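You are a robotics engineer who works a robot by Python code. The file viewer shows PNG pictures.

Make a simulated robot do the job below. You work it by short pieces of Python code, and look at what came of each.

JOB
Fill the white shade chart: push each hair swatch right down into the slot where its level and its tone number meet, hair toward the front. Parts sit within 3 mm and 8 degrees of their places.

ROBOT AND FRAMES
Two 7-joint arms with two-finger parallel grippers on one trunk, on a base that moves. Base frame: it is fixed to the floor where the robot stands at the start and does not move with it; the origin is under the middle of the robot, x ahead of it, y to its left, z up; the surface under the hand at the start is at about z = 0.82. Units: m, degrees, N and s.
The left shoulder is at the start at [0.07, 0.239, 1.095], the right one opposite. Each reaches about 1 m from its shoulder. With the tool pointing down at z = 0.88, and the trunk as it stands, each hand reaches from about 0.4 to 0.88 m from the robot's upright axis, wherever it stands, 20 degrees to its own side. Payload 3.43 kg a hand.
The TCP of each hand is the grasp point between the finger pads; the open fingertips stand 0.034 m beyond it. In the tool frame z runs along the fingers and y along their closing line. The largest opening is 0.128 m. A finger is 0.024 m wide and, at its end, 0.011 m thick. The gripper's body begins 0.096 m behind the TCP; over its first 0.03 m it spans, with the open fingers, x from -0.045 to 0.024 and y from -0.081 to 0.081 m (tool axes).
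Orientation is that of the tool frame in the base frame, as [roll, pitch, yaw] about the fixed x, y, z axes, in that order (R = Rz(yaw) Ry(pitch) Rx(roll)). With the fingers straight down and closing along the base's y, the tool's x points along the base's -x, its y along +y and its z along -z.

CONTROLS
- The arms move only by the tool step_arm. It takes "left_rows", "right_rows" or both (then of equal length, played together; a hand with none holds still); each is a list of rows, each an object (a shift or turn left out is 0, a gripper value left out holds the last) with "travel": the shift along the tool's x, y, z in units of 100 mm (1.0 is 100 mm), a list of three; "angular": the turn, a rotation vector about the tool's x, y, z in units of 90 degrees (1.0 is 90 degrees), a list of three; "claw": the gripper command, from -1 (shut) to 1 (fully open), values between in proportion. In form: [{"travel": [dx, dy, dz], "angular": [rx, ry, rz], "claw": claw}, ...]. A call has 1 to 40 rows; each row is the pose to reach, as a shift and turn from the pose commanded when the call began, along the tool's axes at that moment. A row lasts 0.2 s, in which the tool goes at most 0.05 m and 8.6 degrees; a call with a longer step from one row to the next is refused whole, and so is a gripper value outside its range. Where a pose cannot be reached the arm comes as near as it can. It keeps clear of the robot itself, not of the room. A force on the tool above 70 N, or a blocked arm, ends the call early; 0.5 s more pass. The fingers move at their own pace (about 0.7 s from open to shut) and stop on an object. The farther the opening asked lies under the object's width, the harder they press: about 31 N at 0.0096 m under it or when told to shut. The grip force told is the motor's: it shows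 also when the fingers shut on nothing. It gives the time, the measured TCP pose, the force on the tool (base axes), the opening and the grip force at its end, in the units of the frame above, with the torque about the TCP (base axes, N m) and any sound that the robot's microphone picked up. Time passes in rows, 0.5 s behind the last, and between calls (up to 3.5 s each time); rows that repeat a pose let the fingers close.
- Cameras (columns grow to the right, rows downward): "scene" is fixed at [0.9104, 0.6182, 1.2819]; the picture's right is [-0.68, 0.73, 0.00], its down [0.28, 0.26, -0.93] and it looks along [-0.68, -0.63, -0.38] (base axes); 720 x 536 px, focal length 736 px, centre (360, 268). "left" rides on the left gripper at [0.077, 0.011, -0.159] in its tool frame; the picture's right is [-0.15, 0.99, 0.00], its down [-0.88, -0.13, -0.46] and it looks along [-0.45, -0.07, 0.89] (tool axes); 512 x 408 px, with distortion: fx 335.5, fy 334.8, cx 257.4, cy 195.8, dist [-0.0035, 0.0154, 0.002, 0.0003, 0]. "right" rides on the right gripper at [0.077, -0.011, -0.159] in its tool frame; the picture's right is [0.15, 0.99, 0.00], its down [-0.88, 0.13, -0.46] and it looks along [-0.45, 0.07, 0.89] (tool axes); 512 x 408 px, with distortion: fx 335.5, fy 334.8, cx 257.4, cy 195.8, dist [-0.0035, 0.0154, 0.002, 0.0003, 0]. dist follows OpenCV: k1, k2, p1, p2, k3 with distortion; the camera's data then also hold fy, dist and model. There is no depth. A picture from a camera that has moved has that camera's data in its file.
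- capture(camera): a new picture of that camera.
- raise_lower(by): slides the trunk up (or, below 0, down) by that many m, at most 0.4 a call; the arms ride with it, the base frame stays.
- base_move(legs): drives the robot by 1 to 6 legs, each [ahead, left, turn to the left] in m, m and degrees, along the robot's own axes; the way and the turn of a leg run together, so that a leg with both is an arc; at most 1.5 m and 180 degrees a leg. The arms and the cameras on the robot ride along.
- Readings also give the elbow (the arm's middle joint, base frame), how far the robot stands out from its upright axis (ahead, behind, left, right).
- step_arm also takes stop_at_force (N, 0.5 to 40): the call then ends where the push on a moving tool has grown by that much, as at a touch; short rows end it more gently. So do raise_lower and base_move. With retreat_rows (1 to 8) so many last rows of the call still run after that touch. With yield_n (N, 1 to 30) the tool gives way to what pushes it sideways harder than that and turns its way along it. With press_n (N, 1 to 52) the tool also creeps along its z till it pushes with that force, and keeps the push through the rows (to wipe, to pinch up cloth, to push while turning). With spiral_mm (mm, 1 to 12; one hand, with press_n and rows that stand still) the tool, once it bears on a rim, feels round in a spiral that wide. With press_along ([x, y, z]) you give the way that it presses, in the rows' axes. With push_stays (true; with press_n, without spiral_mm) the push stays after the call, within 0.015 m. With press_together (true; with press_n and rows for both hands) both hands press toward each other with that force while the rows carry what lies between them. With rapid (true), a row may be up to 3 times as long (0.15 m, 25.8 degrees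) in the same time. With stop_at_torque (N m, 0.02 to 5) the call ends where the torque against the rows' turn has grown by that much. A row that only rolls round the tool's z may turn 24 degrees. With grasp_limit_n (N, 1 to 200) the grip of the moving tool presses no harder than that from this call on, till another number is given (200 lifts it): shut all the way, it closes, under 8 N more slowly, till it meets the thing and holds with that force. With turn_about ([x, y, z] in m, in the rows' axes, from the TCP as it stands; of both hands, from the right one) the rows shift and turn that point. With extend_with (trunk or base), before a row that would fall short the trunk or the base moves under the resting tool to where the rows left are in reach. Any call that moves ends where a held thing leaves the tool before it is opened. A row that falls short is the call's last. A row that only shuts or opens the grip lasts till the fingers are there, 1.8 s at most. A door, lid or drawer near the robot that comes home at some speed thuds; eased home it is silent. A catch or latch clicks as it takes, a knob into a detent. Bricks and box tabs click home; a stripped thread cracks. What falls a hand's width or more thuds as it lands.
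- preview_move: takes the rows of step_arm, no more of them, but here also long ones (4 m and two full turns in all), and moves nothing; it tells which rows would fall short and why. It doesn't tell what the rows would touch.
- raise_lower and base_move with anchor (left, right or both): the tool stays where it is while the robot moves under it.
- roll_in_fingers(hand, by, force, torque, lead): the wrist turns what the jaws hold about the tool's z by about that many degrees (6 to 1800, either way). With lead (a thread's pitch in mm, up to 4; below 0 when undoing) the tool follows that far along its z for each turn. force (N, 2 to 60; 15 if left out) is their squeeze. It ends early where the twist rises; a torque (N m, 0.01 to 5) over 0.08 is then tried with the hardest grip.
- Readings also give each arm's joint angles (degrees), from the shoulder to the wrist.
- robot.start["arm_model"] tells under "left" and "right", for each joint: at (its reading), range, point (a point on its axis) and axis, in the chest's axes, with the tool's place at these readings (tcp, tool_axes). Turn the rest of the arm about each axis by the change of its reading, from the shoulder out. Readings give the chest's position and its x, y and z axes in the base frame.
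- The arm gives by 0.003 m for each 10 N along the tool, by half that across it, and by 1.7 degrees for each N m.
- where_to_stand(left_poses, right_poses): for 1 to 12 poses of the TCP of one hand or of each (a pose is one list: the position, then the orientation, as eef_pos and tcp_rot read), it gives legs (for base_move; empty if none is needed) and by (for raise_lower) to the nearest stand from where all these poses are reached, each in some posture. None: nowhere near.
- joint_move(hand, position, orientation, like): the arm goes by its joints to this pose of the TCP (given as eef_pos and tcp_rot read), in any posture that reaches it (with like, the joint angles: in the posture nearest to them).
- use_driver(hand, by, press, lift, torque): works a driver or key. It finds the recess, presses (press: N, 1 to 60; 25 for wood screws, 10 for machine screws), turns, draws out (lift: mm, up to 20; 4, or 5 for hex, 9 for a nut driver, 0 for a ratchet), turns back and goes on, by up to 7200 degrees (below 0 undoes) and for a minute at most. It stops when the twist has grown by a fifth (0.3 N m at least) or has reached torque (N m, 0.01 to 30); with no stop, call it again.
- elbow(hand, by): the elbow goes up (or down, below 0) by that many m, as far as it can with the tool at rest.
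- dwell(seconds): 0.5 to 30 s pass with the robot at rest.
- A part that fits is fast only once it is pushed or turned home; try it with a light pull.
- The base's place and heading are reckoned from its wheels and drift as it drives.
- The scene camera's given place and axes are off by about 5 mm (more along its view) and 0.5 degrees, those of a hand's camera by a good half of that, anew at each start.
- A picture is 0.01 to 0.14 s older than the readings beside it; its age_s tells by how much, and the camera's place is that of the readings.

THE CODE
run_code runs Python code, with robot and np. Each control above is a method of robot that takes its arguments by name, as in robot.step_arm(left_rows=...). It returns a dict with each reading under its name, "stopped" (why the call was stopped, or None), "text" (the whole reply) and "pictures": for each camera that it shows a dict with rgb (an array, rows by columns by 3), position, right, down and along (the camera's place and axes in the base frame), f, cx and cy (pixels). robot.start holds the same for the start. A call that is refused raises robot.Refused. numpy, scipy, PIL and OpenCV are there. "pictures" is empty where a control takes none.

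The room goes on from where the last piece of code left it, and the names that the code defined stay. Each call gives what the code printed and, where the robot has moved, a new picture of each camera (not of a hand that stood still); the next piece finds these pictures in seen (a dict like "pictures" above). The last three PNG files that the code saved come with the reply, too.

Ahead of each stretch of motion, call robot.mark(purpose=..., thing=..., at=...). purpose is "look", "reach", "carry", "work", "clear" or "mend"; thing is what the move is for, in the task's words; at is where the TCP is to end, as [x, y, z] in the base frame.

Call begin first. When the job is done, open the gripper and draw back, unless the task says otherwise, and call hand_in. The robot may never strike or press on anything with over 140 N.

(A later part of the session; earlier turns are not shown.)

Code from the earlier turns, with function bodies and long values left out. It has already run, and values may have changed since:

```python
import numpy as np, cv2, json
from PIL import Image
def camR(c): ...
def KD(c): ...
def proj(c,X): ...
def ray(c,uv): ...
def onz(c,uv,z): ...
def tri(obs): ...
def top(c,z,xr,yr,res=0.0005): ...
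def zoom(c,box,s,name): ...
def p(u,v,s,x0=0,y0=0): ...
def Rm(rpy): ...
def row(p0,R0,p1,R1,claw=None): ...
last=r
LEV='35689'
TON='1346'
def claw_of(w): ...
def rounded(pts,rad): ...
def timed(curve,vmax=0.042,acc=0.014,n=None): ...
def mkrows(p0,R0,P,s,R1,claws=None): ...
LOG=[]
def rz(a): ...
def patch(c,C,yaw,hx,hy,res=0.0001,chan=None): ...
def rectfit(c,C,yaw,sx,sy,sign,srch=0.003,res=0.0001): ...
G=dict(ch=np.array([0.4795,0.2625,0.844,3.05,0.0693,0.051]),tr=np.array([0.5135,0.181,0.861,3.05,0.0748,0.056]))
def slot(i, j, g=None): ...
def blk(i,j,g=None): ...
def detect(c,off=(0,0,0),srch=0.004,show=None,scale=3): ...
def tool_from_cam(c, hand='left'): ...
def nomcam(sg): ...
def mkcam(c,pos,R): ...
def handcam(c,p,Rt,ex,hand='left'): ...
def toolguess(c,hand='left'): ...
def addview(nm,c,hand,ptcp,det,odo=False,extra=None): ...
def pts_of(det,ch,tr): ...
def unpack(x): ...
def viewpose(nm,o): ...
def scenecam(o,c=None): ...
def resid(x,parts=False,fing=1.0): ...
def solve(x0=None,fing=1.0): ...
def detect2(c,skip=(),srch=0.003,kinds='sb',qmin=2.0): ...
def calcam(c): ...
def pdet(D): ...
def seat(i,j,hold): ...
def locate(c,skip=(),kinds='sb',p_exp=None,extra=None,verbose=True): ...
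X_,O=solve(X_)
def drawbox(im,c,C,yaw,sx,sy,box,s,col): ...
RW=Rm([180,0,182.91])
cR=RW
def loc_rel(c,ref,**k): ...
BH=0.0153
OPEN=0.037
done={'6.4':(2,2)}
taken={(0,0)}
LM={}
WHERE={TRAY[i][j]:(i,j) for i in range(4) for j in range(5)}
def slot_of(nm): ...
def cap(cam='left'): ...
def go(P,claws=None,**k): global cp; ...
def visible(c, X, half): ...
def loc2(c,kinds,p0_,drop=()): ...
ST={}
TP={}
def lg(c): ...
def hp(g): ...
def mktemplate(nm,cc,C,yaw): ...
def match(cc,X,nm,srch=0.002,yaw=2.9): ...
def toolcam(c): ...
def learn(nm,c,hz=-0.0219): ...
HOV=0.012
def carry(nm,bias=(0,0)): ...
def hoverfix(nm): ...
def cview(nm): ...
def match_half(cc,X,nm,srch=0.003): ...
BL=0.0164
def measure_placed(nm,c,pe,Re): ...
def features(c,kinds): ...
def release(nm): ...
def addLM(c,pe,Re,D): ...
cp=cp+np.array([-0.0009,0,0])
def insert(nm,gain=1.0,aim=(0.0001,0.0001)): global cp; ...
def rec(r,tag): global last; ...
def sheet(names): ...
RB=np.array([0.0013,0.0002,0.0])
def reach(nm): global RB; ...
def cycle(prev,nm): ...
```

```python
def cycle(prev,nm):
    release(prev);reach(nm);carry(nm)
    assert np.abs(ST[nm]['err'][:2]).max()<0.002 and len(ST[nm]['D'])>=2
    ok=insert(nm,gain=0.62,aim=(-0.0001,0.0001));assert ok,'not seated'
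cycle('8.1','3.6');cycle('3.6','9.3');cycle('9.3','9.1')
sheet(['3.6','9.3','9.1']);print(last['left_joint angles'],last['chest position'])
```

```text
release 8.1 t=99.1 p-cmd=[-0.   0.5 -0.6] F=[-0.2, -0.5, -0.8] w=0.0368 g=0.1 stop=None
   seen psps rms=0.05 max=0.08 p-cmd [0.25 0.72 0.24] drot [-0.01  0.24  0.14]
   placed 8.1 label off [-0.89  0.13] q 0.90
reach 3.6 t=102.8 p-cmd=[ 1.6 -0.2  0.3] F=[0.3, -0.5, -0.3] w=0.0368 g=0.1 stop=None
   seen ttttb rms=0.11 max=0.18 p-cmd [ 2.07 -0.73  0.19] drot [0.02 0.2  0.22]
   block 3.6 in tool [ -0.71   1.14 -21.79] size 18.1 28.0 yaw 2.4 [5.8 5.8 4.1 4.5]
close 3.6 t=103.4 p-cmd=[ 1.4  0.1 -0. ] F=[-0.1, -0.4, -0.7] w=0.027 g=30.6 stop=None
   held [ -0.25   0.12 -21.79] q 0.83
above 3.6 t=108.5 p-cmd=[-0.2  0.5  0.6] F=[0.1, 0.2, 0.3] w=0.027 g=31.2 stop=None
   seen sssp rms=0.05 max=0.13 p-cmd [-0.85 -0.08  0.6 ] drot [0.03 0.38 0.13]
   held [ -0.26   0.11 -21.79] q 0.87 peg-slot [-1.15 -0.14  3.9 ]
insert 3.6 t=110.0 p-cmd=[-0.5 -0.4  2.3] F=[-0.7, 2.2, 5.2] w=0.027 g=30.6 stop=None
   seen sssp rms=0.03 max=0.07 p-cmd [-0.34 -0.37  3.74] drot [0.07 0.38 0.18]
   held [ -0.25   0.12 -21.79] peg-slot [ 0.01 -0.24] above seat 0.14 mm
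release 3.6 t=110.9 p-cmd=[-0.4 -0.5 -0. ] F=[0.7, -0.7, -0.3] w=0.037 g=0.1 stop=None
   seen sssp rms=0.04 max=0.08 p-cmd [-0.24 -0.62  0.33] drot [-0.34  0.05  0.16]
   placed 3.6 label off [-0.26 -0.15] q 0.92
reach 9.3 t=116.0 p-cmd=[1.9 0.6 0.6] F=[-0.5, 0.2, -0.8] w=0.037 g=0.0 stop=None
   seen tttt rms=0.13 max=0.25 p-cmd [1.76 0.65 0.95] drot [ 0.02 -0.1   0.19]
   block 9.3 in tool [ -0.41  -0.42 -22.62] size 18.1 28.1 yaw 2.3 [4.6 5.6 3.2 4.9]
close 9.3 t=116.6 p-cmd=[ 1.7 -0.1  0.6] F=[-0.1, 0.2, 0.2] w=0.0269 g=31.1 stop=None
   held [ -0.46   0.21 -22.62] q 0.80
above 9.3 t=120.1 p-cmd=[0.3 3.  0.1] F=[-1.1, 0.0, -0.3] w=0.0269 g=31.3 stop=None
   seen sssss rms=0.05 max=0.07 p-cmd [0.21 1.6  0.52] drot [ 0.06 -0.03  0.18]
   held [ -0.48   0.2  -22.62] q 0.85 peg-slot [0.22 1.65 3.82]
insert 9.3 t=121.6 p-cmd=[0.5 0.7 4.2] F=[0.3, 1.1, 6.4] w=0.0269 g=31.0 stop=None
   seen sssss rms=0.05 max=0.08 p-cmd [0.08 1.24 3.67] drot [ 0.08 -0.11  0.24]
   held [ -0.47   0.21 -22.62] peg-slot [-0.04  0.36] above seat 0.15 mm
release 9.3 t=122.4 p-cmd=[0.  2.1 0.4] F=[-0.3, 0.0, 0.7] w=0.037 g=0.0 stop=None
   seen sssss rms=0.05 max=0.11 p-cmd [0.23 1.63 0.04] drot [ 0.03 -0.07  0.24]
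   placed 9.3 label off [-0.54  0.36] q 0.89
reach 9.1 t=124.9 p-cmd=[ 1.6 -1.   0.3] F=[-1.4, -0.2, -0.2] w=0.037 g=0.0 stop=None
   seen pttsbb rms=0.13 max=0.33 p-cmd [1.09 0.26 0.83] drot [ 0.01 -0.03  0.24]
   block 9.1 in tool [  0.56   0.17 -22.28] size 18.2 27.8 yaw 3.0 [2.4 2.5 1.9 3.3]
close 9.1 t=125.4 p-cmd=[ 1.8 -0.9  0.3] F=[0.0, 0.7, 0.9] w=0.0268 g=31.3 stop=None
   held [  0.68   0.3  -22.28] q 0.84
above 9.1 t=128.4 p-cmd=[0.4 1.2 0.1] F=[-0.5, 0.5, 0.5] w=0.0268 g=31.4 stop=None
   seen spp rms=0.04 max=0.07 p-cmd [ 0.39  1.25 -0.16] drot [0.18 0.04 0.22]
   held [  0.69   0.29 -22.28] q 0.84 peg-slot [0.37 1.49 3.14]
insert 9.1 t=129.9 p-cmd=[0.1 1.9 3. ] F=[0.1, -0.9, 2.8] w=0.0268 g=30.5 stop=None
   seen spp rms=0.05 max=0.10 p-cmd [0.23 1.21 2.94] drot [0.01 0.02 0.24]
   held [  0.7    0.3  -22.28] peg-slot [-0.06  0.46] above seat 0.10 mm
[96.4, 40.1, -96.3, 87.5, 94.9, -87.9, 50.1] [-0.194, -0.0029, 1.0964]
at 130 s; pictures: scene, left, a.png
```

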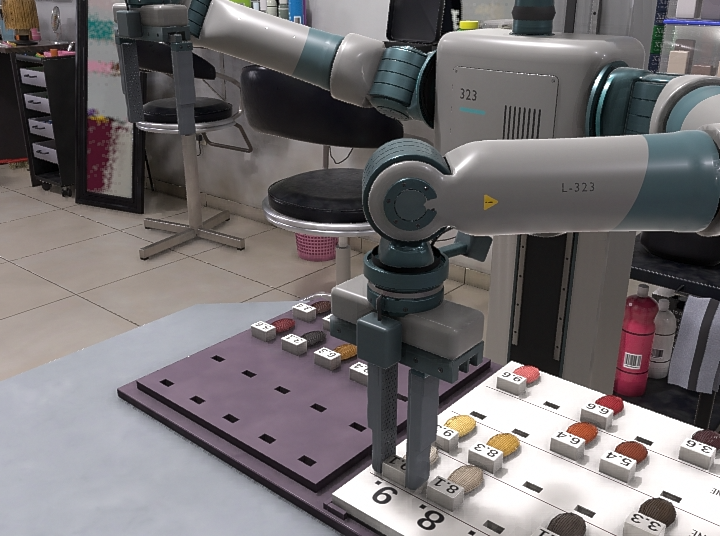

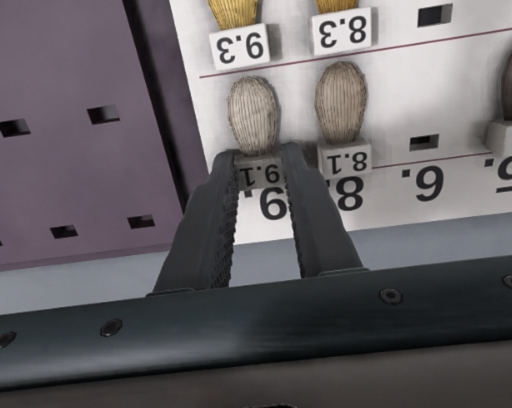

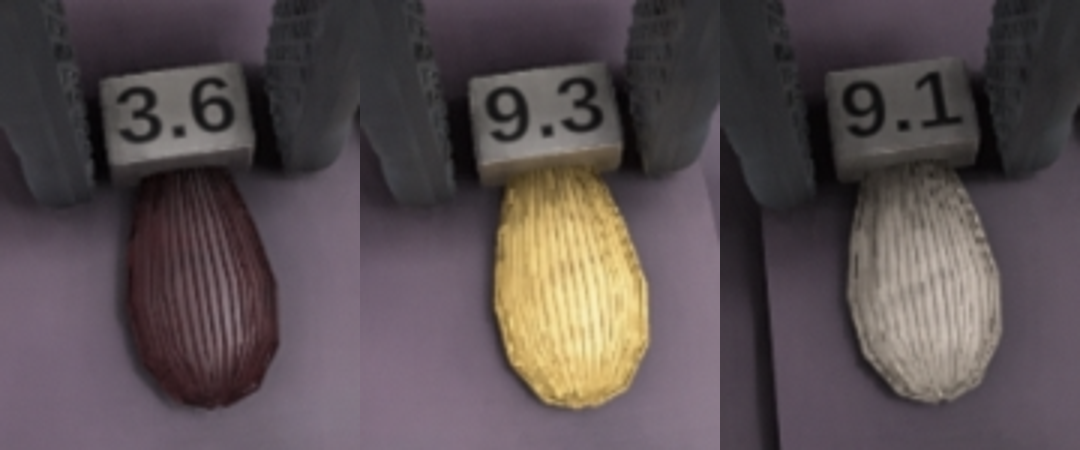

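```python
def insert(nm,gain=1.0,aim=(0.0001,0.0001)):
    global cp
    i,j=slot_of(nm);s=ST[nm];pe,Re=s['hovpose']
    xy=cp[:2]+gain*(np.array(aim)-s['err'][:2]);dz=cp[2]-pe[2]
    robot.mark(purpose="work",thing="hair swatch %s (push it right down into its slot)"%nm,at=[float(v) for v in np.r_[xy,s['zseat']]])
    P=np.array([np.r_[xy,s['zseat']+dz+z*1e-3] for z in (11,9,6.5,3,-0.5,-3.7 if i<2 else -3.2)])
    r=go(P,stop_at_force=14);rec(r,'insert '+nm)
    c=cap();pe,Re,D=loc2(c,'s',np.r_[xy,s['zseat']] if r['stopped'] is None else toolguess(c)[0],drop=[('s',i,j)])
    d=match(toolcam(c),s['hh'],nm)
    peg=pe+Re@(RW.inv().apply(d['C'])+[0,0,0.024])-slot(i,j)
    gap=pe[2]-s['zseat']
    print('   held',np.round(d['C']*1e3,2),'peg-slot',np.round(peg[:2]*1e3,2),'above seat %.2f mm'%(gap*1e3))
    s.update(ins=c,inspose=(pe,Re),gap=gap,zrel=s['zseat']+dz,insF=r['left_contact_force'])
    return r['stopped'] is None and gap<0.001 and r['left_contact_force'][2]>2
def cycle(prev,nm):
    release(prev);reach(nm);carry(nm,bias=(0.0001,-0.0004))
    assert np.abs(ST[nm]['err'][:2]).max()<0.002 and len(ST[nm]['D'])>=2
    ok=insert(nm,gain=0.72,aim=(-0.0001,0.0001));assert ok,'not seated'
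cycle('9.1','9.4');cycle('9.4','6.3');cycle('6.3','3.1')
sheet(['9.4','6.3','3.1']);print(last['left_joint angles'],last['chest position'])
```

```text
release 9.1 t=130.6 p-cmd=[0.4 2.2 0.4] F=[0.2, 0.0, -0.7] w=0.0373 g=0.0 stop=None
   seen spp rms=0.06 max=0.11 p-cmd [0.52 1.48 0.22] drot [0.1  0.1  0.25]
   placed 9.1 label off [-0.48  0.45] q 0.89
reach 9.4 t=133.5 p-cmd=[ 1.7 -1.2  0.5] F=[0.0, 0.0, -0.7] w=0.0373 g=0.1 stop=None
   seen tttbb rms=0.15 max=0.41 p-cmd [ 1.19 -0.3   0.73] drot [0.05 0.18 0.25]
   block 9.4 in tool [  0.36   0.74 -22.09] size 18.2 27.8 yaw 2.8 [3.2 4.  2.7 4.2]
close 9.4 t=134.0 p-cmd=[ 1.  -0.5 -0.5] F=[0.0, -0.3, -0.2] w=0.0269 g=30.6 stop=None
   held [  0.45   0.3  -22.09] q 0.80
above 9.4 t=136.7 p-cmd=[0.4 1.2 0.3] F=[-0.2, -0.2, -0.1] w=0.0269 g=31.2 stop=None
   seen pssspps rms=0.04 max=0.09 p-cmd [0.55 1.28 0.62] drot [0.13 0.14 0.27]
   held [  0.47   0.3  -22.09] q 0.80 peg-slot [0.56 1.08 3.92]
insert 9.4 t=138.3 p-cmd=[0.2 1.3 3.8] F=[-2.0, 1.4, 8.9] w=0.0269 g=30.8 stop=None
   seen pspps rms=0.07 max=0.17 p-cmd [-0.06  0.75  3.92] drot [0.16 0.18 0.27]
   held [  0.46   0.31 -22.09] peg-slot [-0.57 -0.12] above seat 0.10 mm
release 9.4 t=139.2 p-cmd=[-0.6  0.6 -1. ] F=[0.5, -0.5, 1.0] w=0.037 g=0.0 stop=None
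   seen pspps rms=0.06 max=0.15 p-cmd [0.06 0.83 0.3 ] drot [-0.18  0.09  0.24]
   placed 9.4 label off [-0.86 -0.12] q 0.88
reach 6.3 t=142.1 p-cmd=[1.1 0.3 0.8] F=[0.9, -0.4, 0.4] w=0.037 g=0.0 stop=None
   seen ttttbb rms=0.13 max=0.26 p-cmd [1.47 0.31 0.82] drot [-0.13  0.04  0.27]
   block 6.3 in tool [ -0.02  -0.05 -22.14] size 18.2 28.0 yaw 2.1 [3.6 4.2 2.7 4.1]
close 6.3 t=142.7 p-cmd=[1.4 0.4 0.7] F=[0.8, -0.7, -0.6] w=0.0268 g=30.9 stop=None
   held [ -0.1    0.15 -22.14] q 0.82
above 6.3 t=146.7 p-cmd=[-0.2  1.   0.3] F=[0.3, 1.5, -0.1] w=0.0268 g=31.6 stop=None
   seen sspsppspp rms=0.08 max=0.19 p-cmd [0.34 1.32 0.53] drot [-0.09  0.12  0.22]
   held [ -0.08   0.14 -22.14] q 0.85 peg-slot [0.36 0.79 3.83]
insert 6.3 t=148.3 p-cmd=[-0.4  1.9  3.9] F=[-0.5, 2.3, 6.3] w=0.0268 g=30.9 stop=None
   seen sspsppspp rms=0.08 max=0.22 p-cmd [0.02 0.67 4.24] drot [-0.04  0.08  0.24]
   held [ -0.08   0.15 -22.14] peg-slot [-0.26 -0.31] above seat 0.01 mm
release 6.3 t=149.1 p-cmd=[0.6 0.8 0. ] F=[-0.1, -0.4, -0.2] w=0.0368 g=0.0 stop=None
   seen sspppspp rms=0.08 max=0.17 p-cmd [ 0.33 -0.46 -0.22] drot [-0.02  0.18  0.19]
   placed 6.3 label off [-0.71 -0.18] q 0.88
reach 3.1 t=153.1 p-cmd=[ 1.3 -2.6 -0.1] F=[0.2, 0.3, 0.3] w=0.0368 g=0.2 stop=None
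   seen ttttb rms=0.13 max=0.23 p-cmd [ 1.89 -2.04  0.88] drot [-0.    0.13  0.28]
   block 3.1 in tool [ -0.31   2.41 -22.15] size 18.1 28.3 yaw 2.2 [4.1 6.  4.6 5.6]
close 3.1 t=153.7 p-cmd=[1.3 0.1 1.4] F=[-0.6, -0.2, 0.4] w=0.0268 g=30.5 stop=None
Traceback (most recent call last):
  File "code34", line 20, in <module>
    cycle('9.1','9.4');cycle('9.4','6.3');cycle('6.3','3.1')
                                          ~~~~~^^^^^^^^^^^^^
  File "code34", line 17, in cycle
    release(prev);reach(nm);carry(nm,bias=(0.0001,-0.0004))
                            ~~~~~^^^^^^^^^^^^^^^^^^^^^^^^^^
  File "code26", line 57, in carry
    d=match(toolcam(cap()),h,nm);h=d['C'];print('   held',np.round(h*1e3,2),'q %.2f'%d['q'])
                                   ~^^^^^
TypeError: 'NoneType' object is not subscriptable
at 154 s; pictures: scene, left
```

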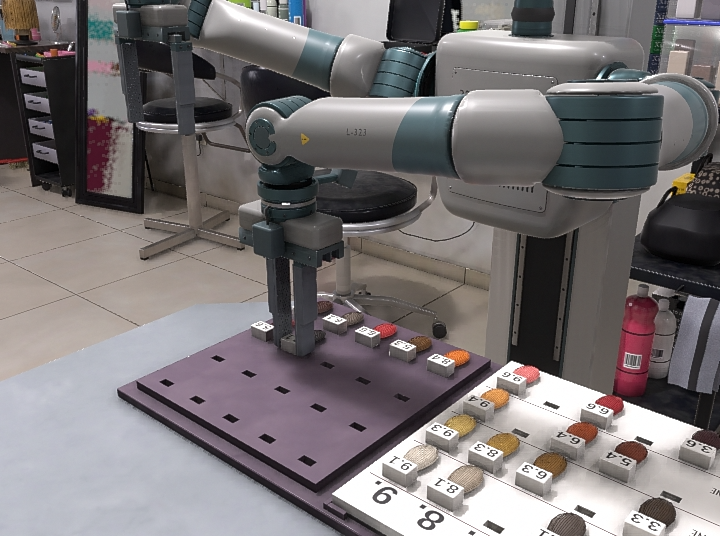

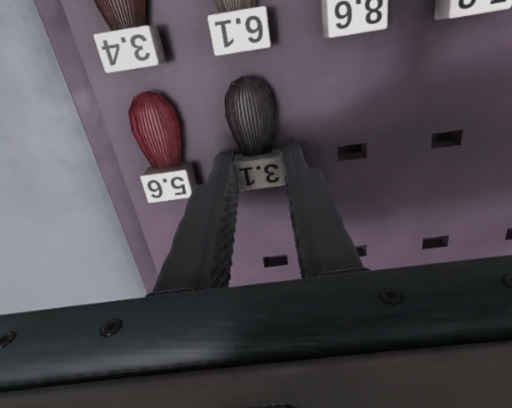

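```python
def carry(nm,bias=(0,0),closed=False):
    i,j=slot_of(nm);h=ST[nm]['h'].copy();h[1]=0.0002
    if not closed:
        r=robot.step_arm(left_rows=[{'claw':-1}]);rec(r,'close '+nm)
    assert 0.0255<last['left_grip_width']<0.0285 and last['left_finger_force']>20
    d=match(toolcam(cap()),h,nm);h=d['C'];print('   held',np.round(h*1e3,2),'q %.2f'%d['q'])
    ST[nm]['h']=h
    S=slot(i,j)+[0,0,BH]-h
    robot.mark(purpose="carry",thing="hair swatch "+nm,at=[float(v) for v in S])
    tgt=S+[bias[0],bias[1],HOV]
    P,s=timed(rounded([cp,np.r_[cp[:2],0.938],np.r_[tgt[:2],0.938],tgt],[(0.032,0.055),(0.055,0.026)]),vmax=0.044,acc=0.007)
    r=go(P);rec(r,'above '+nm);taken.add(WHERE[nm])
    assert r['stopped'] is None and np.linalg.norm(r['left_contact_force'])<4 and 0.0255<r['left_grip_width']<0.0285
    return hoverfix(nm)
def finish(nm):
    assert np.abs(ST[nm]['err'][:2]).max()<0.002 and len(ST[nm]['D'])>=2
    ok=insert(nm,gain=0.65,aim=(-0.0001,0.0001));assert ok,'not seated'
def cycle(prev,nm):
    release(prev);reach(nm);carry(nm,bias=(0.0001,-0.0004));finish(nm)
RB[1]=0.0
carry('3.1',bias=(0.0001,-0.0004),closed=True);finish('3.1')
cycle('3.1','5.6');cycle('5.6','8.4')
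sheet(['9.4','6.3','3.1','5.6','8.4']);print(last['left_joint angles'],last['chest position'])
```

```text
held [  0.41   0.09 -22.15] q 0.82
above 3.1 t=158.5 p-cmd=[-0.5  2.   0.5] F=[0.2, 0.7, -0.3] w=0.0268 g=30.8 stop=None
   seen spsp rms=0.06 max=0.13 p-cmd [ 0.07  1.1  -0.03] drot [0.02 0.27 0.17]
   held [  0.45   0.09 -22.15] q 0.85 peg-slot [-0.01  0.71  3.27]
insert 3.1 t=160.1 p-cmd=[-0.5  0.2  4.3] F=[1.1, 1.4, 6.5] w=0.0268 g=30.8 stop=None
   seen spsp rms=0.10 max=0.24 p-cmd [-0.24  0.49  4.  ] drot [-0.    0.02  0.21]
   held [  0.46   0.1  -22.15] peg-slot [-0.16 -0.29] above seat 0.32 mm
release 3.1 t=161.3 p-cmd=[-0.7 -0.1  0.7] F=[-0.9, -0.5, 0.7] w=0.0369 g=0.1 stop=None
   seen spsp rms=0.09 max=0.23 p-cmd [-0.44  0.26  0.35] drot [-0.06  0.12  0.23]
   placed 3.1 label off [-0.69 -0.07] q 0.90
reach 5.6 t=166.0 p-cmd=[1.7 0.1 0.1] F=[-1.4, -0.4, 0.8] w=0.0369 g=0.0 stop=None
   seen tttt rms=0.07 max=0.13 p-cmd [ 1.15 -0.78  0.83] drot [0.03 0.14 0.26]
   block 5.6 in tool [  0.44   1.01 -22.05] size 18.1 28.1 yaw 2.5 [3.7 5.4 3.  4.5]
close 5.6 t=166.6 p-cmd=[2.2 0.9 1. ] F=[-0.8, 0.6, 0.9] w=0.0269 g=31.1 stop=None
   held [  0.45   0.3  -22.05] q 0.84
above 5.6 t=171.3 p-cmd=[-0.4 -1.1  0.1] F=[-0.2, 0.4, -0.2] w=0.0269 g=31.2 stop=None
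   seen pps rms=0.03 max=0.06 p-cmd [-0.44  0.33  0.09] drot [-0.07  0.16  0.32]
   held [  0.46   0.29 -22.05] q 0.86 peg-slot [-0.47 -0.13  3.39]
insert 5.6 t=173.0 p-cmd=[-0.9 -0.3  3.2] F=[-2.4, 2.3, 8.9] w=0.0269 g=30.7 stop=None
   seen pps rms=0.06 max=0.09 p-cmd [-0.31  0.02  3.38] drot [0.05 0.06 0.29]
   held [  0.47   0.31 -22.05] peg-slot [ 0.   -0.18] above seat 0.09 mm
release 5.6 t=173.7 p-cmd=[ 0.3 -1.  -0.3] F=[0.1, 0.1, -1.0] w=0.0371 g=0.0 stop=None
   seen pps rms=0.02 max=0.05 p-cmd [-0.1  -0.74 -0.33] drot [0.05 0.25 0.29]
   placed 5.6 label off [-0.52 -0.08] q 0.91
reach 8.4 t=177.6 p-cmd=[ 0.5 -2.6 -1.9] F=[0.3, 0.0, 0.6] w=0.0371 g=0.0 stop=None
   seen tstpb rms=0.19 max=0.47 p-cmd [ 0.56 -0.74 -0.49] drot [0.11 0.23 0.28]
   block 8.4 in tool [  1.05   0.67 -20.71] size 18.2 27.9 yaw 2.8 [3.6 3.6 2.2 4. ]
close 8.4 t=178.2 p-cmd=[ 1.  -2.4 -1.4] F=[-0.4, -0.8, 0.2] w=0.027 g=30.4 stop=None
   held [  0.47   0.36 -20.71] q 0.81
above 8.4 t=181.1 p-cmd=[-0.2  0.4  0.7] F=[-0.7, 0.0, 0.3] w=0.027 g=30.6 stop=None
   seen psppsp rms=0.07 max=0.15 p-cmd [0.15 0.59 0.26] drot [0.09 0.19 0.28]
   held [  0.49   0.35 -20.71] q 0.81 peg-slot [0.12 0.25 3.56]
insert 8.4 t=182.6 p-cmd=[0.4 1.6 4.6] F=[-0.3, 2.7, 8.4] w=0.027 g=31.0 stop=None
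   seen psppsp rms=0.07 max=0.13 p-cmd [-0.01  0.66  4.06] drot [0.22 0.35 0.31]
   held [  0.49   0.36 -20.71] peg-slot [-0.3   0.33] above seat 0.60 mm
[98.3, 56.5, -96.4, 115.5, 94.4, -88.7, 61.8] [-0.1942, -0.0027, 1.0934]
at 183 s; pictures: scene, left, a.png
```

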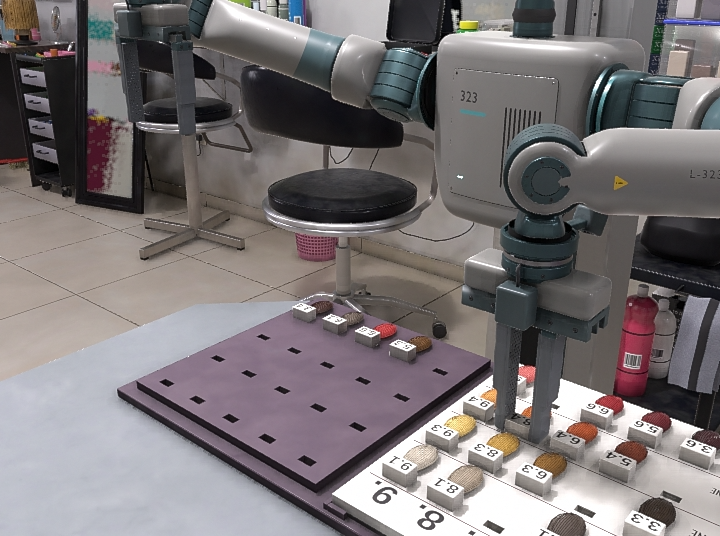

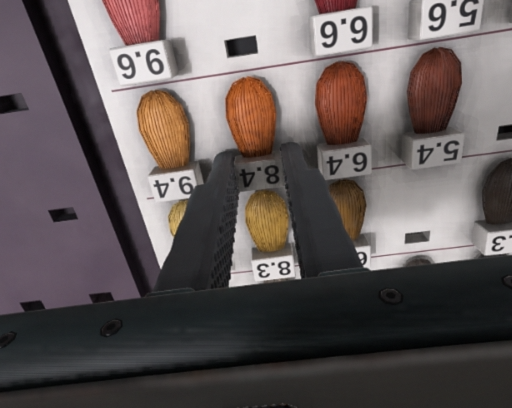

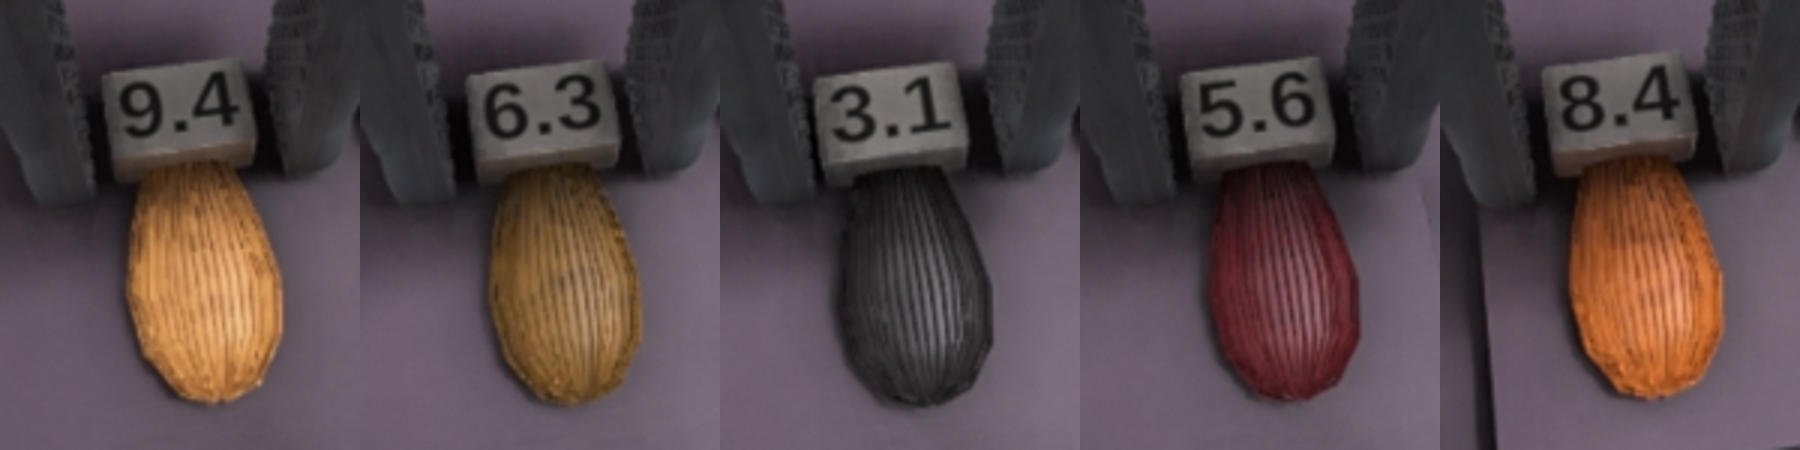

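```python
def cycle(prev,nm):
    release(prev);reach(nm);carry(nm,bias=(0.0001,-0.0002));finish(nm)
RB[2]=0.0005
cycle('8.4','5.3');cycle('5.3','8.6')
sheet(['5.3','8.6']);print(last['left_joint angles'],last['chest position'])
for nm in ('6.1','3.4'):
    t=blk(*WHERE[nm])+[0,0,0.022]
    print(nm,robot.preview_move(left_rows=[row(cp,cR,cp+[0,0,0.045],cR),row(cp,cR,t+[0,0,0.05],cR),row(cp,cR,t,cR)])['text'])
```

```text
release 8.4 t=183.5 p-cmd=[ 1.6 -0.8  0.3] F=[-1.1, 0.0, 0.7] w=0.0372 g=0.0 stop=None
   seen psppsp rms=0.06 max=0.12 p-cmd [0.74 0.21 0.  ] drot [-0.2   0.04  0.28]
   placed 8.4 label off [-0.3  0.2] q 0.88
reach 5.3 t=186.3 p-cmd=[ 1.  -0.5  1. ] F=[0.7, -0.9, 0.2] w=0.0372 g=0.0 stop=None
   seen tttb rms=0.15 max=0.32 p-cmd [ 0.97 -0.6   0.08] drot [-0.14  0.13  0.27]
   block 5.3 in tool [  0.28   0.45 -21.58] size 18.1 27.9 yaw 2.4 [3.8 3.9 2.7 3.9]
close 5.3 t=186.9 p-cmd=[ 1.2 -0.4  1. ] F=[-0.3, 0.7, 0.3] w=0.0268 g=30.9 stop=None
   held [  0.41   0.24 -21.58] q 0.81
above 5.3 t=191.0 p-cmd=[ 0.3  0.7 -0.6] F=[-0.6, -0.4, -0.5] w=0.0268 g=31.2 stop=None
   seen pppppps rms=0.05 max=0.10 p-cmd [-0.24  0.81 -0.41] drot [-0.12  0.17  0.27]
   held [  0.46   0.25 -21.58] q 0.85 peg-slot [-0.23  0.53  2.89]
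insert 5.3 t=192.9 p-cmd=[-0.6 -0.3  3.7] F=[-0.4, 2.2, 7.1] w=0.0268 g=31.3 stop=None
   seen pppppps rms=0.05 max=0.13 p-cmd [-0.35  0.26  3.66] drot [-0.06  0.07  0.3 ]
   held [  0.45   0.25 -21.58] peg-slot [-0.19 -0.25] above seat 0.37 mm
release 5.3 t=193.6 p-cmd=[-1.1 -0.4  0.3] F=[0.1, 0.6, 1.4] w=0.0372 g=0.0 stop=None
   seen pppppps rms=0.06 max=0.13 p-cmd [-0.79  0.17  0.14] drot [-0.07  0.15  0.28]
   placed 5.3 label off [-0.45 -0.18] q 0.90
reach 8.6 t=197.8 p-cmd=[ 1.8 -0.5  0.1] F=[0.8, -0.1, -0.6] w=0.0372 g=0.1 stop=None
   seen ttttb rms=0.11 max=0.19 p-cmd [ 1.25 -1.37  0.3 ] drot [0.02 0.12 0.34]
   block 8.6 in tool [ -0.07   0.97 -21.95] size 18.2 28.2 yaw 2.1 [3.8 4.  3.1 4.3]
close 8.6 t=198.4 p-cmd=[ 1.8 -0.2 -0.4] F=[-0.1, -0.5, 0.0] w=0.0268 g=31.0 stop=None
   held [  0.69   0.17 -21.95] q 0.84
above 8.6 t=202.1 p-cmd=[-0.2  1.  -0.1] F=[0.1, -0.5, 0.5] w=0.0268 g=31.4 stop=None
   seen ppsp rms=0.06 max=0.11 p-cmd [-0.46  0.21  0.19] drot [-0.04  0.15  0.23]
   held [  0.7    0.16 -21.95] q 0.87 peg-slot [-0.47 -0.02  3.49]
insert 8.6 t=203.7 p-cmd=[-0.5  0.4  2.3] F=[-1.1, 2.3, 4.9] w=0.0268 g=30.9 stop=None
   seen ppp rms=0.03 max=0.07 p-cmd [-0.37 -0.26  2.78] drot [0.03 0.11 0.29]
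   held [  0.7    0.17 -21.95] peg-slot [-0.11 -0.34] above seat -0.61 mm
[99.0, 61.5, -96.6, 128.2, 94.2, -88.5, 69.5] [-0.1948, -0.0025, 1.0952]
6.1 every row is in reach
3.4 every row is in reach
at 204 s; pictures: scene, left, a.png
```

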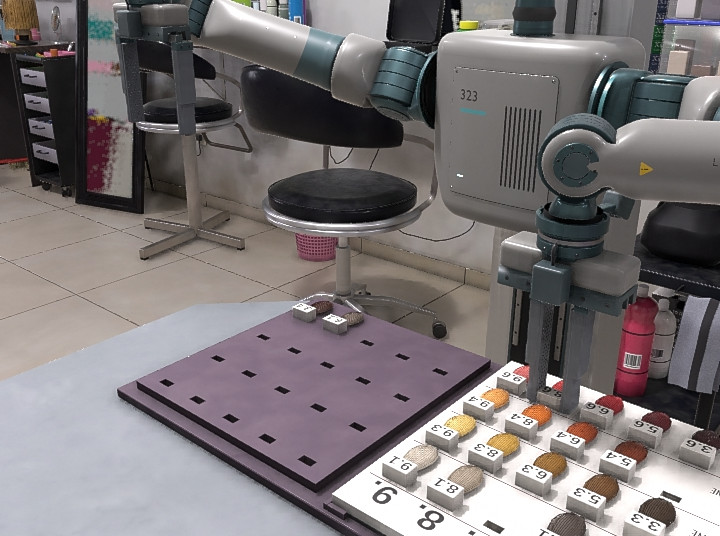

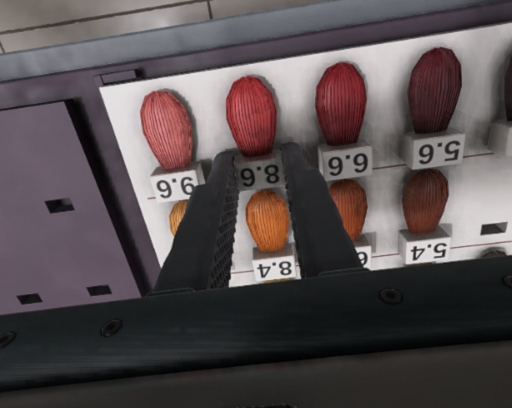

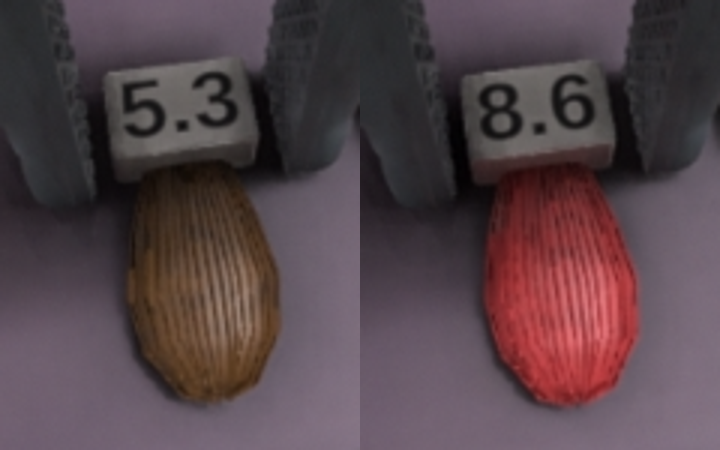

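```python
def finish(nm):
    assert np.abs(ST[nm]['err'][:2]).max()<0.002 and len(ST[nm]['D'])>=2
    ok=insert(nm,gain=0.65,aim=(-0.0001,0.0004));assert ok,'not seated'
cycle('8.6','6.1');cycle('6.1','3.4')
sheet(['6.1','3.4']);print(last['left_joint angles'],last['chest position'])
```

```text
release 8.6 t=204.6 p-cmd=[-0.2 -1.5  0.1] F=[-0.7, 0.2, -1.0] w=0.037 g=0.2 stop=None
   seen ppp rms=0.07 max=0.11 p-cmd [-0.01 -0.53  0.81] drot [0.01 0.3  0.2 ]
   placed 8.6 label off [-0.84 -0.14] q 0.91
reach 6.1 t=208.3 p-cmd=[ 2.  -1.3 -0.4] F=[0.3, -0.5, 0.0] w=0.037 g=0.0 stop=None
   seen tttt rms=0.08 max=0.11 p-cmd [ 1.61 -1.64  0.77] drot [0.14 0.28 0.3 ]
   block 6.1 in tool [ -0.37   0.96 -22.44] size 18.2 28.1 yaw 2.4 [4.1 5.3 3.8 5.2]
close 6.1 t=208.9 p-cmd=[ 1.2 -0.3  0.5] F=[0.0, 0.3, 0.1] w=0.0267 g=30.8 stop=None
   held [ -0.     0.24 -22.44] q 0.83
above 6.1 t=213.2 p-cmd=[-0.3  1.2  0. ] F=[-0.2, 1.1, -0.8] w=0.0267 g=30.9 stop=None
   seen pppppp rms=0.07 max=0.14 p-cmd [-0.47  1.05  0.26] drot [0.17 0.14 0.22]
   held [  0.06   0.24 -22.44] q 0.84 peg-slot [-0.42  0.98  3.56]
insert 6.1 t=214.8 p-cmd=[-0.6 -0.3  5.3] F=[-0.4, 1.5, 6.5] w=0.0267 g=31.2 stop=None
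   seen pppppp rms=0.06 max=0.12 p-cmd [-0.43  0.14  4.18] drot [0.26 0.14 0.23]
   held [  0.05   0.25 -22.44] peg-slot [-0.18 -0.22] above seat 0.22 mm
release 6.1 t=215.8 p-cmd=[-0.3 -1.6  1.2] F=[0.3, -1.0, -0.2] w=0.0371 g=0.0 stop=None
   seen pppppp rms=0.07 max=0.15 p-cmd [-0.25  0.16 -0.04] drot [-0.12 -0.07  0.23]
   placed 6.1 label off [-0.44 -0.23] q 0.89
reach 3.4 t=219.9 p-cmd=[ 0.8 -2.5  0.7] F=[0.4, 0.1, 0.3] w=0.0371 g=0.0 stop=None
   seen ttt rms=0.07 max=0.13 p-cmd [ 0.9  -1.48  0.6 ] drot [-0.03 -0.12  0.26]
   block 3.4 in tool [  0.23   0.74 -22.11] size 18.1 28.0 yaw 2.4 [4.  4.1 2.6 4.4]
close 3.4 t=221.6 p-cmd=[ 1.  -0.1  1. ] F=[0.0, -0.4, -0.3] w=0.027 g=31.2 stop=None
   held [ -0.39   0.28 -22.11] q 0.81
above 3.4 t=226.9 p-cmd=[ 0.1  0.4 -1.9] F=[-0.6, 0.5, 0.0] w=0.027 g=31.3 stop=None
   seen pppppp rms=0.11 max=0.26 p-cmd [ 0.12 -0.03 -0.45] drot [-0.02 -0.04  0.26]
   held [ -0.35   0.28 -22.11] q 0.81 peg-slot [ 0.3  -0.25  2.85]
insert 3.4 t=228.5 p-cmd=[-0.4  0.   2. ] F=[0.5, 3.0, 6.7] w=0.027 g=31.5 stop=None
   seen pppppp rms=0.11 max=0.25 p-cmd [-0.21 -0.38  3.24] drot [ 0.1  -0.03  0.27]
   held [ -0.34   0.29 -22.11] peg-slot [-0.29 -0.07] above seat 0.49 mm
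[97.1, 71.2, -94.8, 108.3, 92.6, -90.9, 40.1] [-0.1938, -0.0012, 1.0975]
at 228 s; pictures: scene, left, a.png
```

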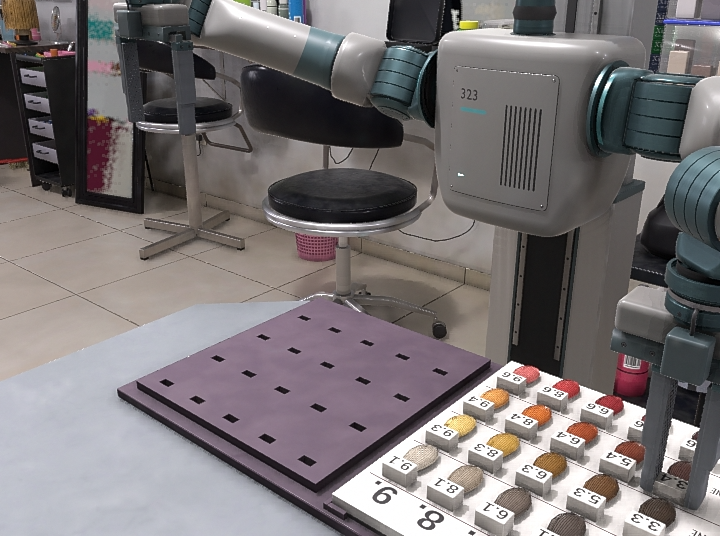

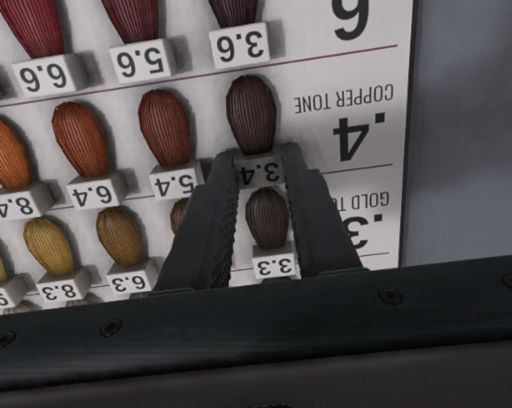

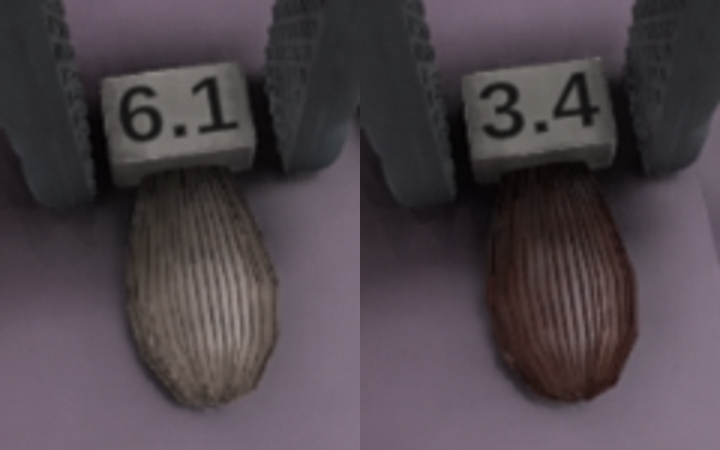

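```python
release('3.4')
tgt=np.array([0.325,0.362,1.07])
robot.mark(purpose="clear",thing="shade chart",at=[float(v) for v in tgt])
P,s=timed(rounded([cp,np.r_[cp[:2],0.96],tgt],[(0.04,0.06)]),vmax=0.04,acc=0.008)
cl=[claw_of(OPEN)+(1-claw_of(OPEN))*float(np.clip((q[2]-0.945)/0.09,0,1)) for q in P]
r=go(P,claws=cl);rec(r,'draw back')
cF=cap();sF=cap('scene')
pe,Re,D=loc2(cF,'sb',cp)
cc=handcam(cF,pe,Re,O['left']);sc=scenecam(O,sF)
Image.fromarray(top(cc,G['ch'][2]+BL,(0.2,0.55),(0.2,0.56),0.0003)).save('a.png')
zoom(sF,(330,350,720,536),4,'b.png')
for t in TON:
    for l in LEV:
        nm=l+'.'+t;i,j=slot_of(nm);X=slot(i,j)+[0,0,BL]
        ob=[];txt=''
        for cam in (cc,sc):
            d=match(cam,X,nm,0.003)
            if d and d['q']>0.5: ob.append((cam,d['uv']));txt+=' %s q%.2f'%(np.round((d['C']-X)[:2]*1e3,1),d['q'])
        c0=handcam(ST[nm]['rel'],*ST[nm]['relpose'],O['left']);d0=match(c0,X,nm,0.003)
        best=max(((match(cc,X,n,0.003) or {'q':0})['q'],n) for n in TP)
        if len(ob)==2: Xt,e=tri(ob)
        else: Xt,e=tri(ob+[(c0,d0['uv'])])
        print(nm,'reads',best[1],'xyz from slot',np.round((Xt-slot(i,j))*1e3,1),len(ob),txt)
```

```text
release 3.4 t=229.4 p-cmd=[-0.3 -0.4 -1.1] F=[0.8, -0.5, 0.0] w=0.0368 g=0.1 stop=None
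   seen pppppp rms=0.11 max=0.25 p-cmd [-0.21 -0.77  0.12] drot [0.08 0.07 0.24]
   placed 3.4 label off [-0.58 -0.03] q 0.89
draw back t=232.1 p-cmd=[ 0.6 -2.   0.5] F=[-0.5, 0.9, -0.5] w=0.1282 g=0.0 stop=None
   seen tptptpptptptppptptppp rms=0.10 max=0.31 p-cmd [ 0.61 -0.75  0.39] drot [-0.07 -0.22  0.3 ]
3.1 reads 3.1 xyz from slot [-0.8 -0.1 16.6] 1  [-0.6 -0. ] q0.71
5.1 reads 5.1 xyz from slot [-0.4 -0.2 16.6] 1  [-0.2 -0.2] q0.70
6.1 reads 6.1 xyz from slot [-0.5 -0.3 16.7] 2  [-0.3 -0.3] q0.69 [-0.8 -0.4] q0.86
8.1 reads 8.1 xyz from slot [-0.9  0.1 16.7] 2  [-0.7  0. ] q0.70 [-1.2  0. ] q0.86
9.1 reads 9.1 xyz from slot [-0.6  0.3 16.5] 2  [-0.5  0.2] q0.70 [-0.6  0.3] q0.85
3.3 reads 3.3 xyz from slot [-0.3  0.1 16.5] 1  [-0.3  0.1] q0.81
5.3 reads 5.3 xyz from slot [-0.4 -0.2 16.6] 2  [-0.3 -0.2] q0.79 [-0.6 -0.2] q0.85
6.3 reads 6.3 xyz from slot [-0.7 -0.2 16.6] 2  [-0.6 -0.2] q0.78 [-1.  -0.3] q0.84
8.3 reads 8.3 xyz from slot [-0.4 -0.2 16.5] 2  [-0.4 -0.3] q0.79 [-0.5 -0.3] q0.84
9.3 reads 9.3 xyz from slot [-0.6  0.3 16.5] 2  [-0.5  0.2] q0.78 [-0.7  0.2] q0.82
3.4 reads 3.4 xyz from slot [-0.6 -0.1 16.6] 2  [-0.6  0. ] q0.79 [-0.9 -0.1] q0.82
5.4 reads 5.4 xyz from slot [-0.4 -0.2 16.5] 2  [-0.4 -0.2] q0.80 [-0.6 -0.3] q0.81
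6.4 reads 6.4 xyz from slot [-0.8 -0.2 16.6] 2  [-0.8 -0.2] q0.79 [-1.1 -0.3] q0.80
8.4 reads 8.4 xyz from slot [-0.5  0.1 16.4] 2  [-0.5  0.1] q0.79 [-0.5  0.1] q0.77
9.4 reads 9.4 xyz from slot [-1.  -0.2 16.5] 2  [-0.9 -0.2] q0.78 [-1.1 -0.3] q0.74
3.6 reads 3.6 xyz from slot [-0.3 -0.2 16.5] 2  [-0.3 -0.1] q0.87 [-0.5 -0.3] q0.81
5.6 reads 5.6 xyz from slot [-0.4 -0.1 16.6] 2  [-0.4 -0. ] q0.87 [-0.7 -0.2] q0.78
6.6 reads 6.6 xyz from slot [-0.4 -0.2 16.5] 2  [-0.4 -0.2] q0.86 [-0.5 -0.4] q0.78
8.6 reads 8.6 xyz from slot [-0.8 -0.3 16.5] 2  [-0.8 -0.2] q0.87 [-0.9 -0.4] q0.77
9.6 reads 9.6 xyz from slot [-0.5  0.4 16.5] 2  [-0.5  0.4] q0.85 [-0.6  0.2] q0.73
at 232 s; pictures: scene, left, a.png, b.png
```

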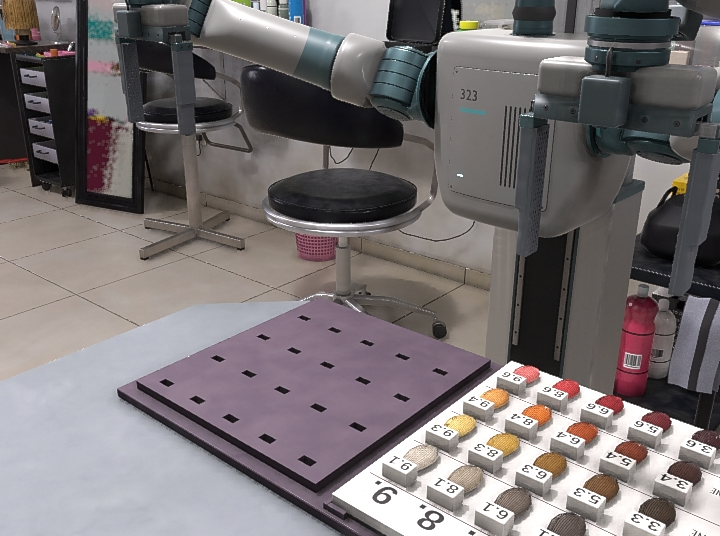

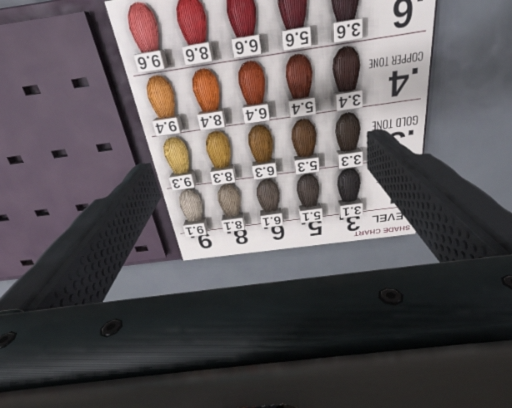

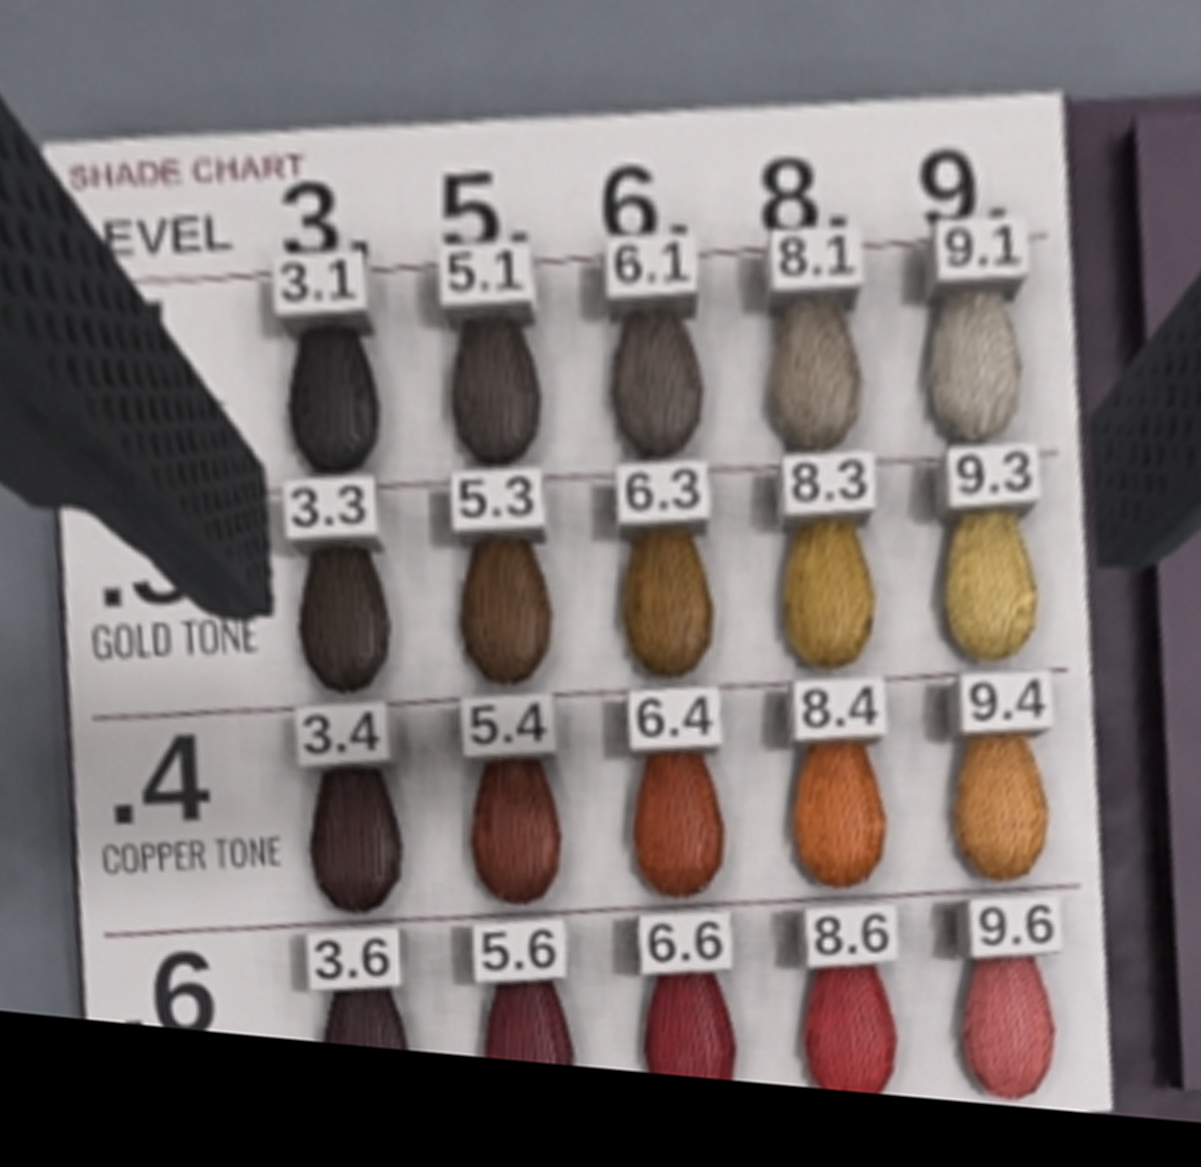

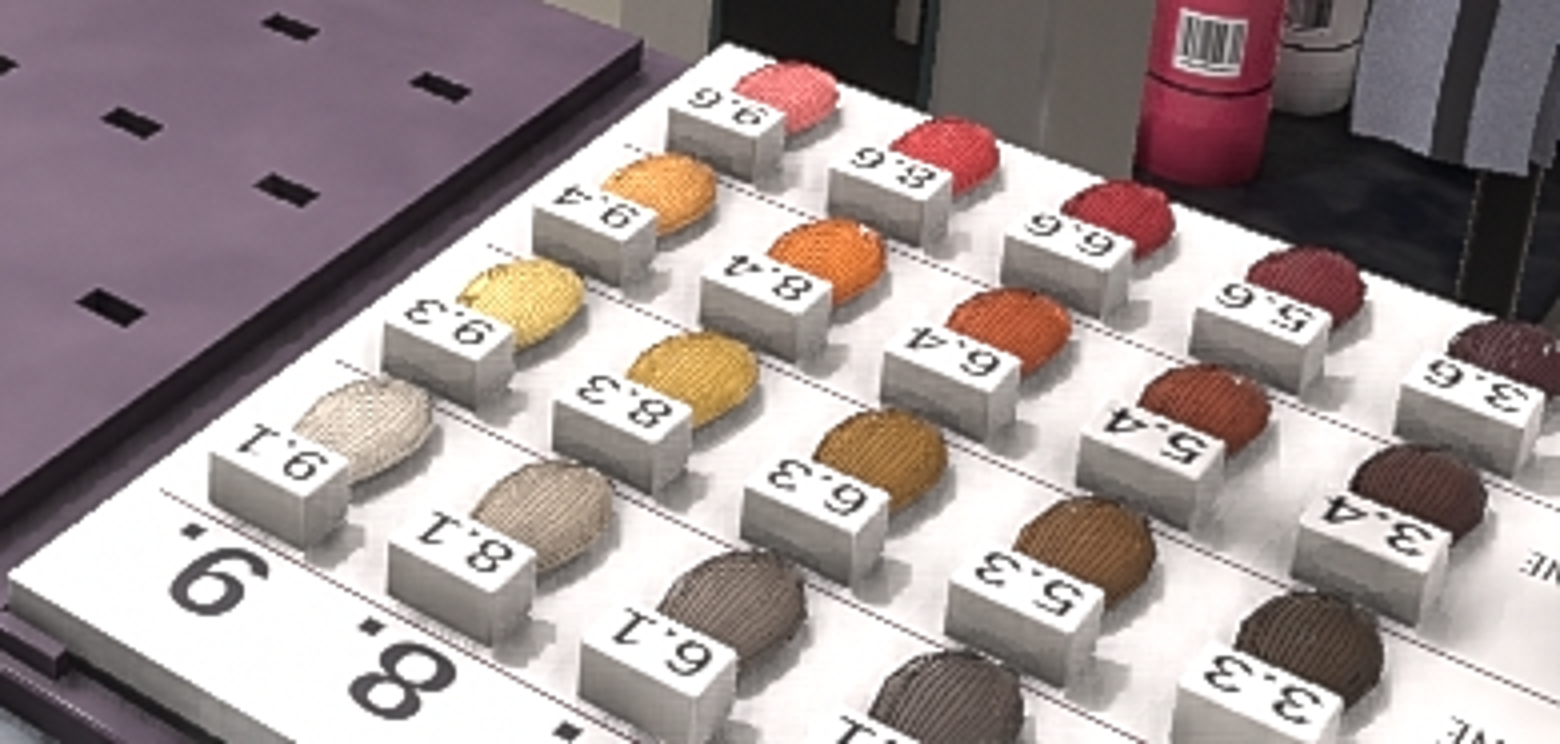

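Request:
hand_in()

```text
Handed in.
```

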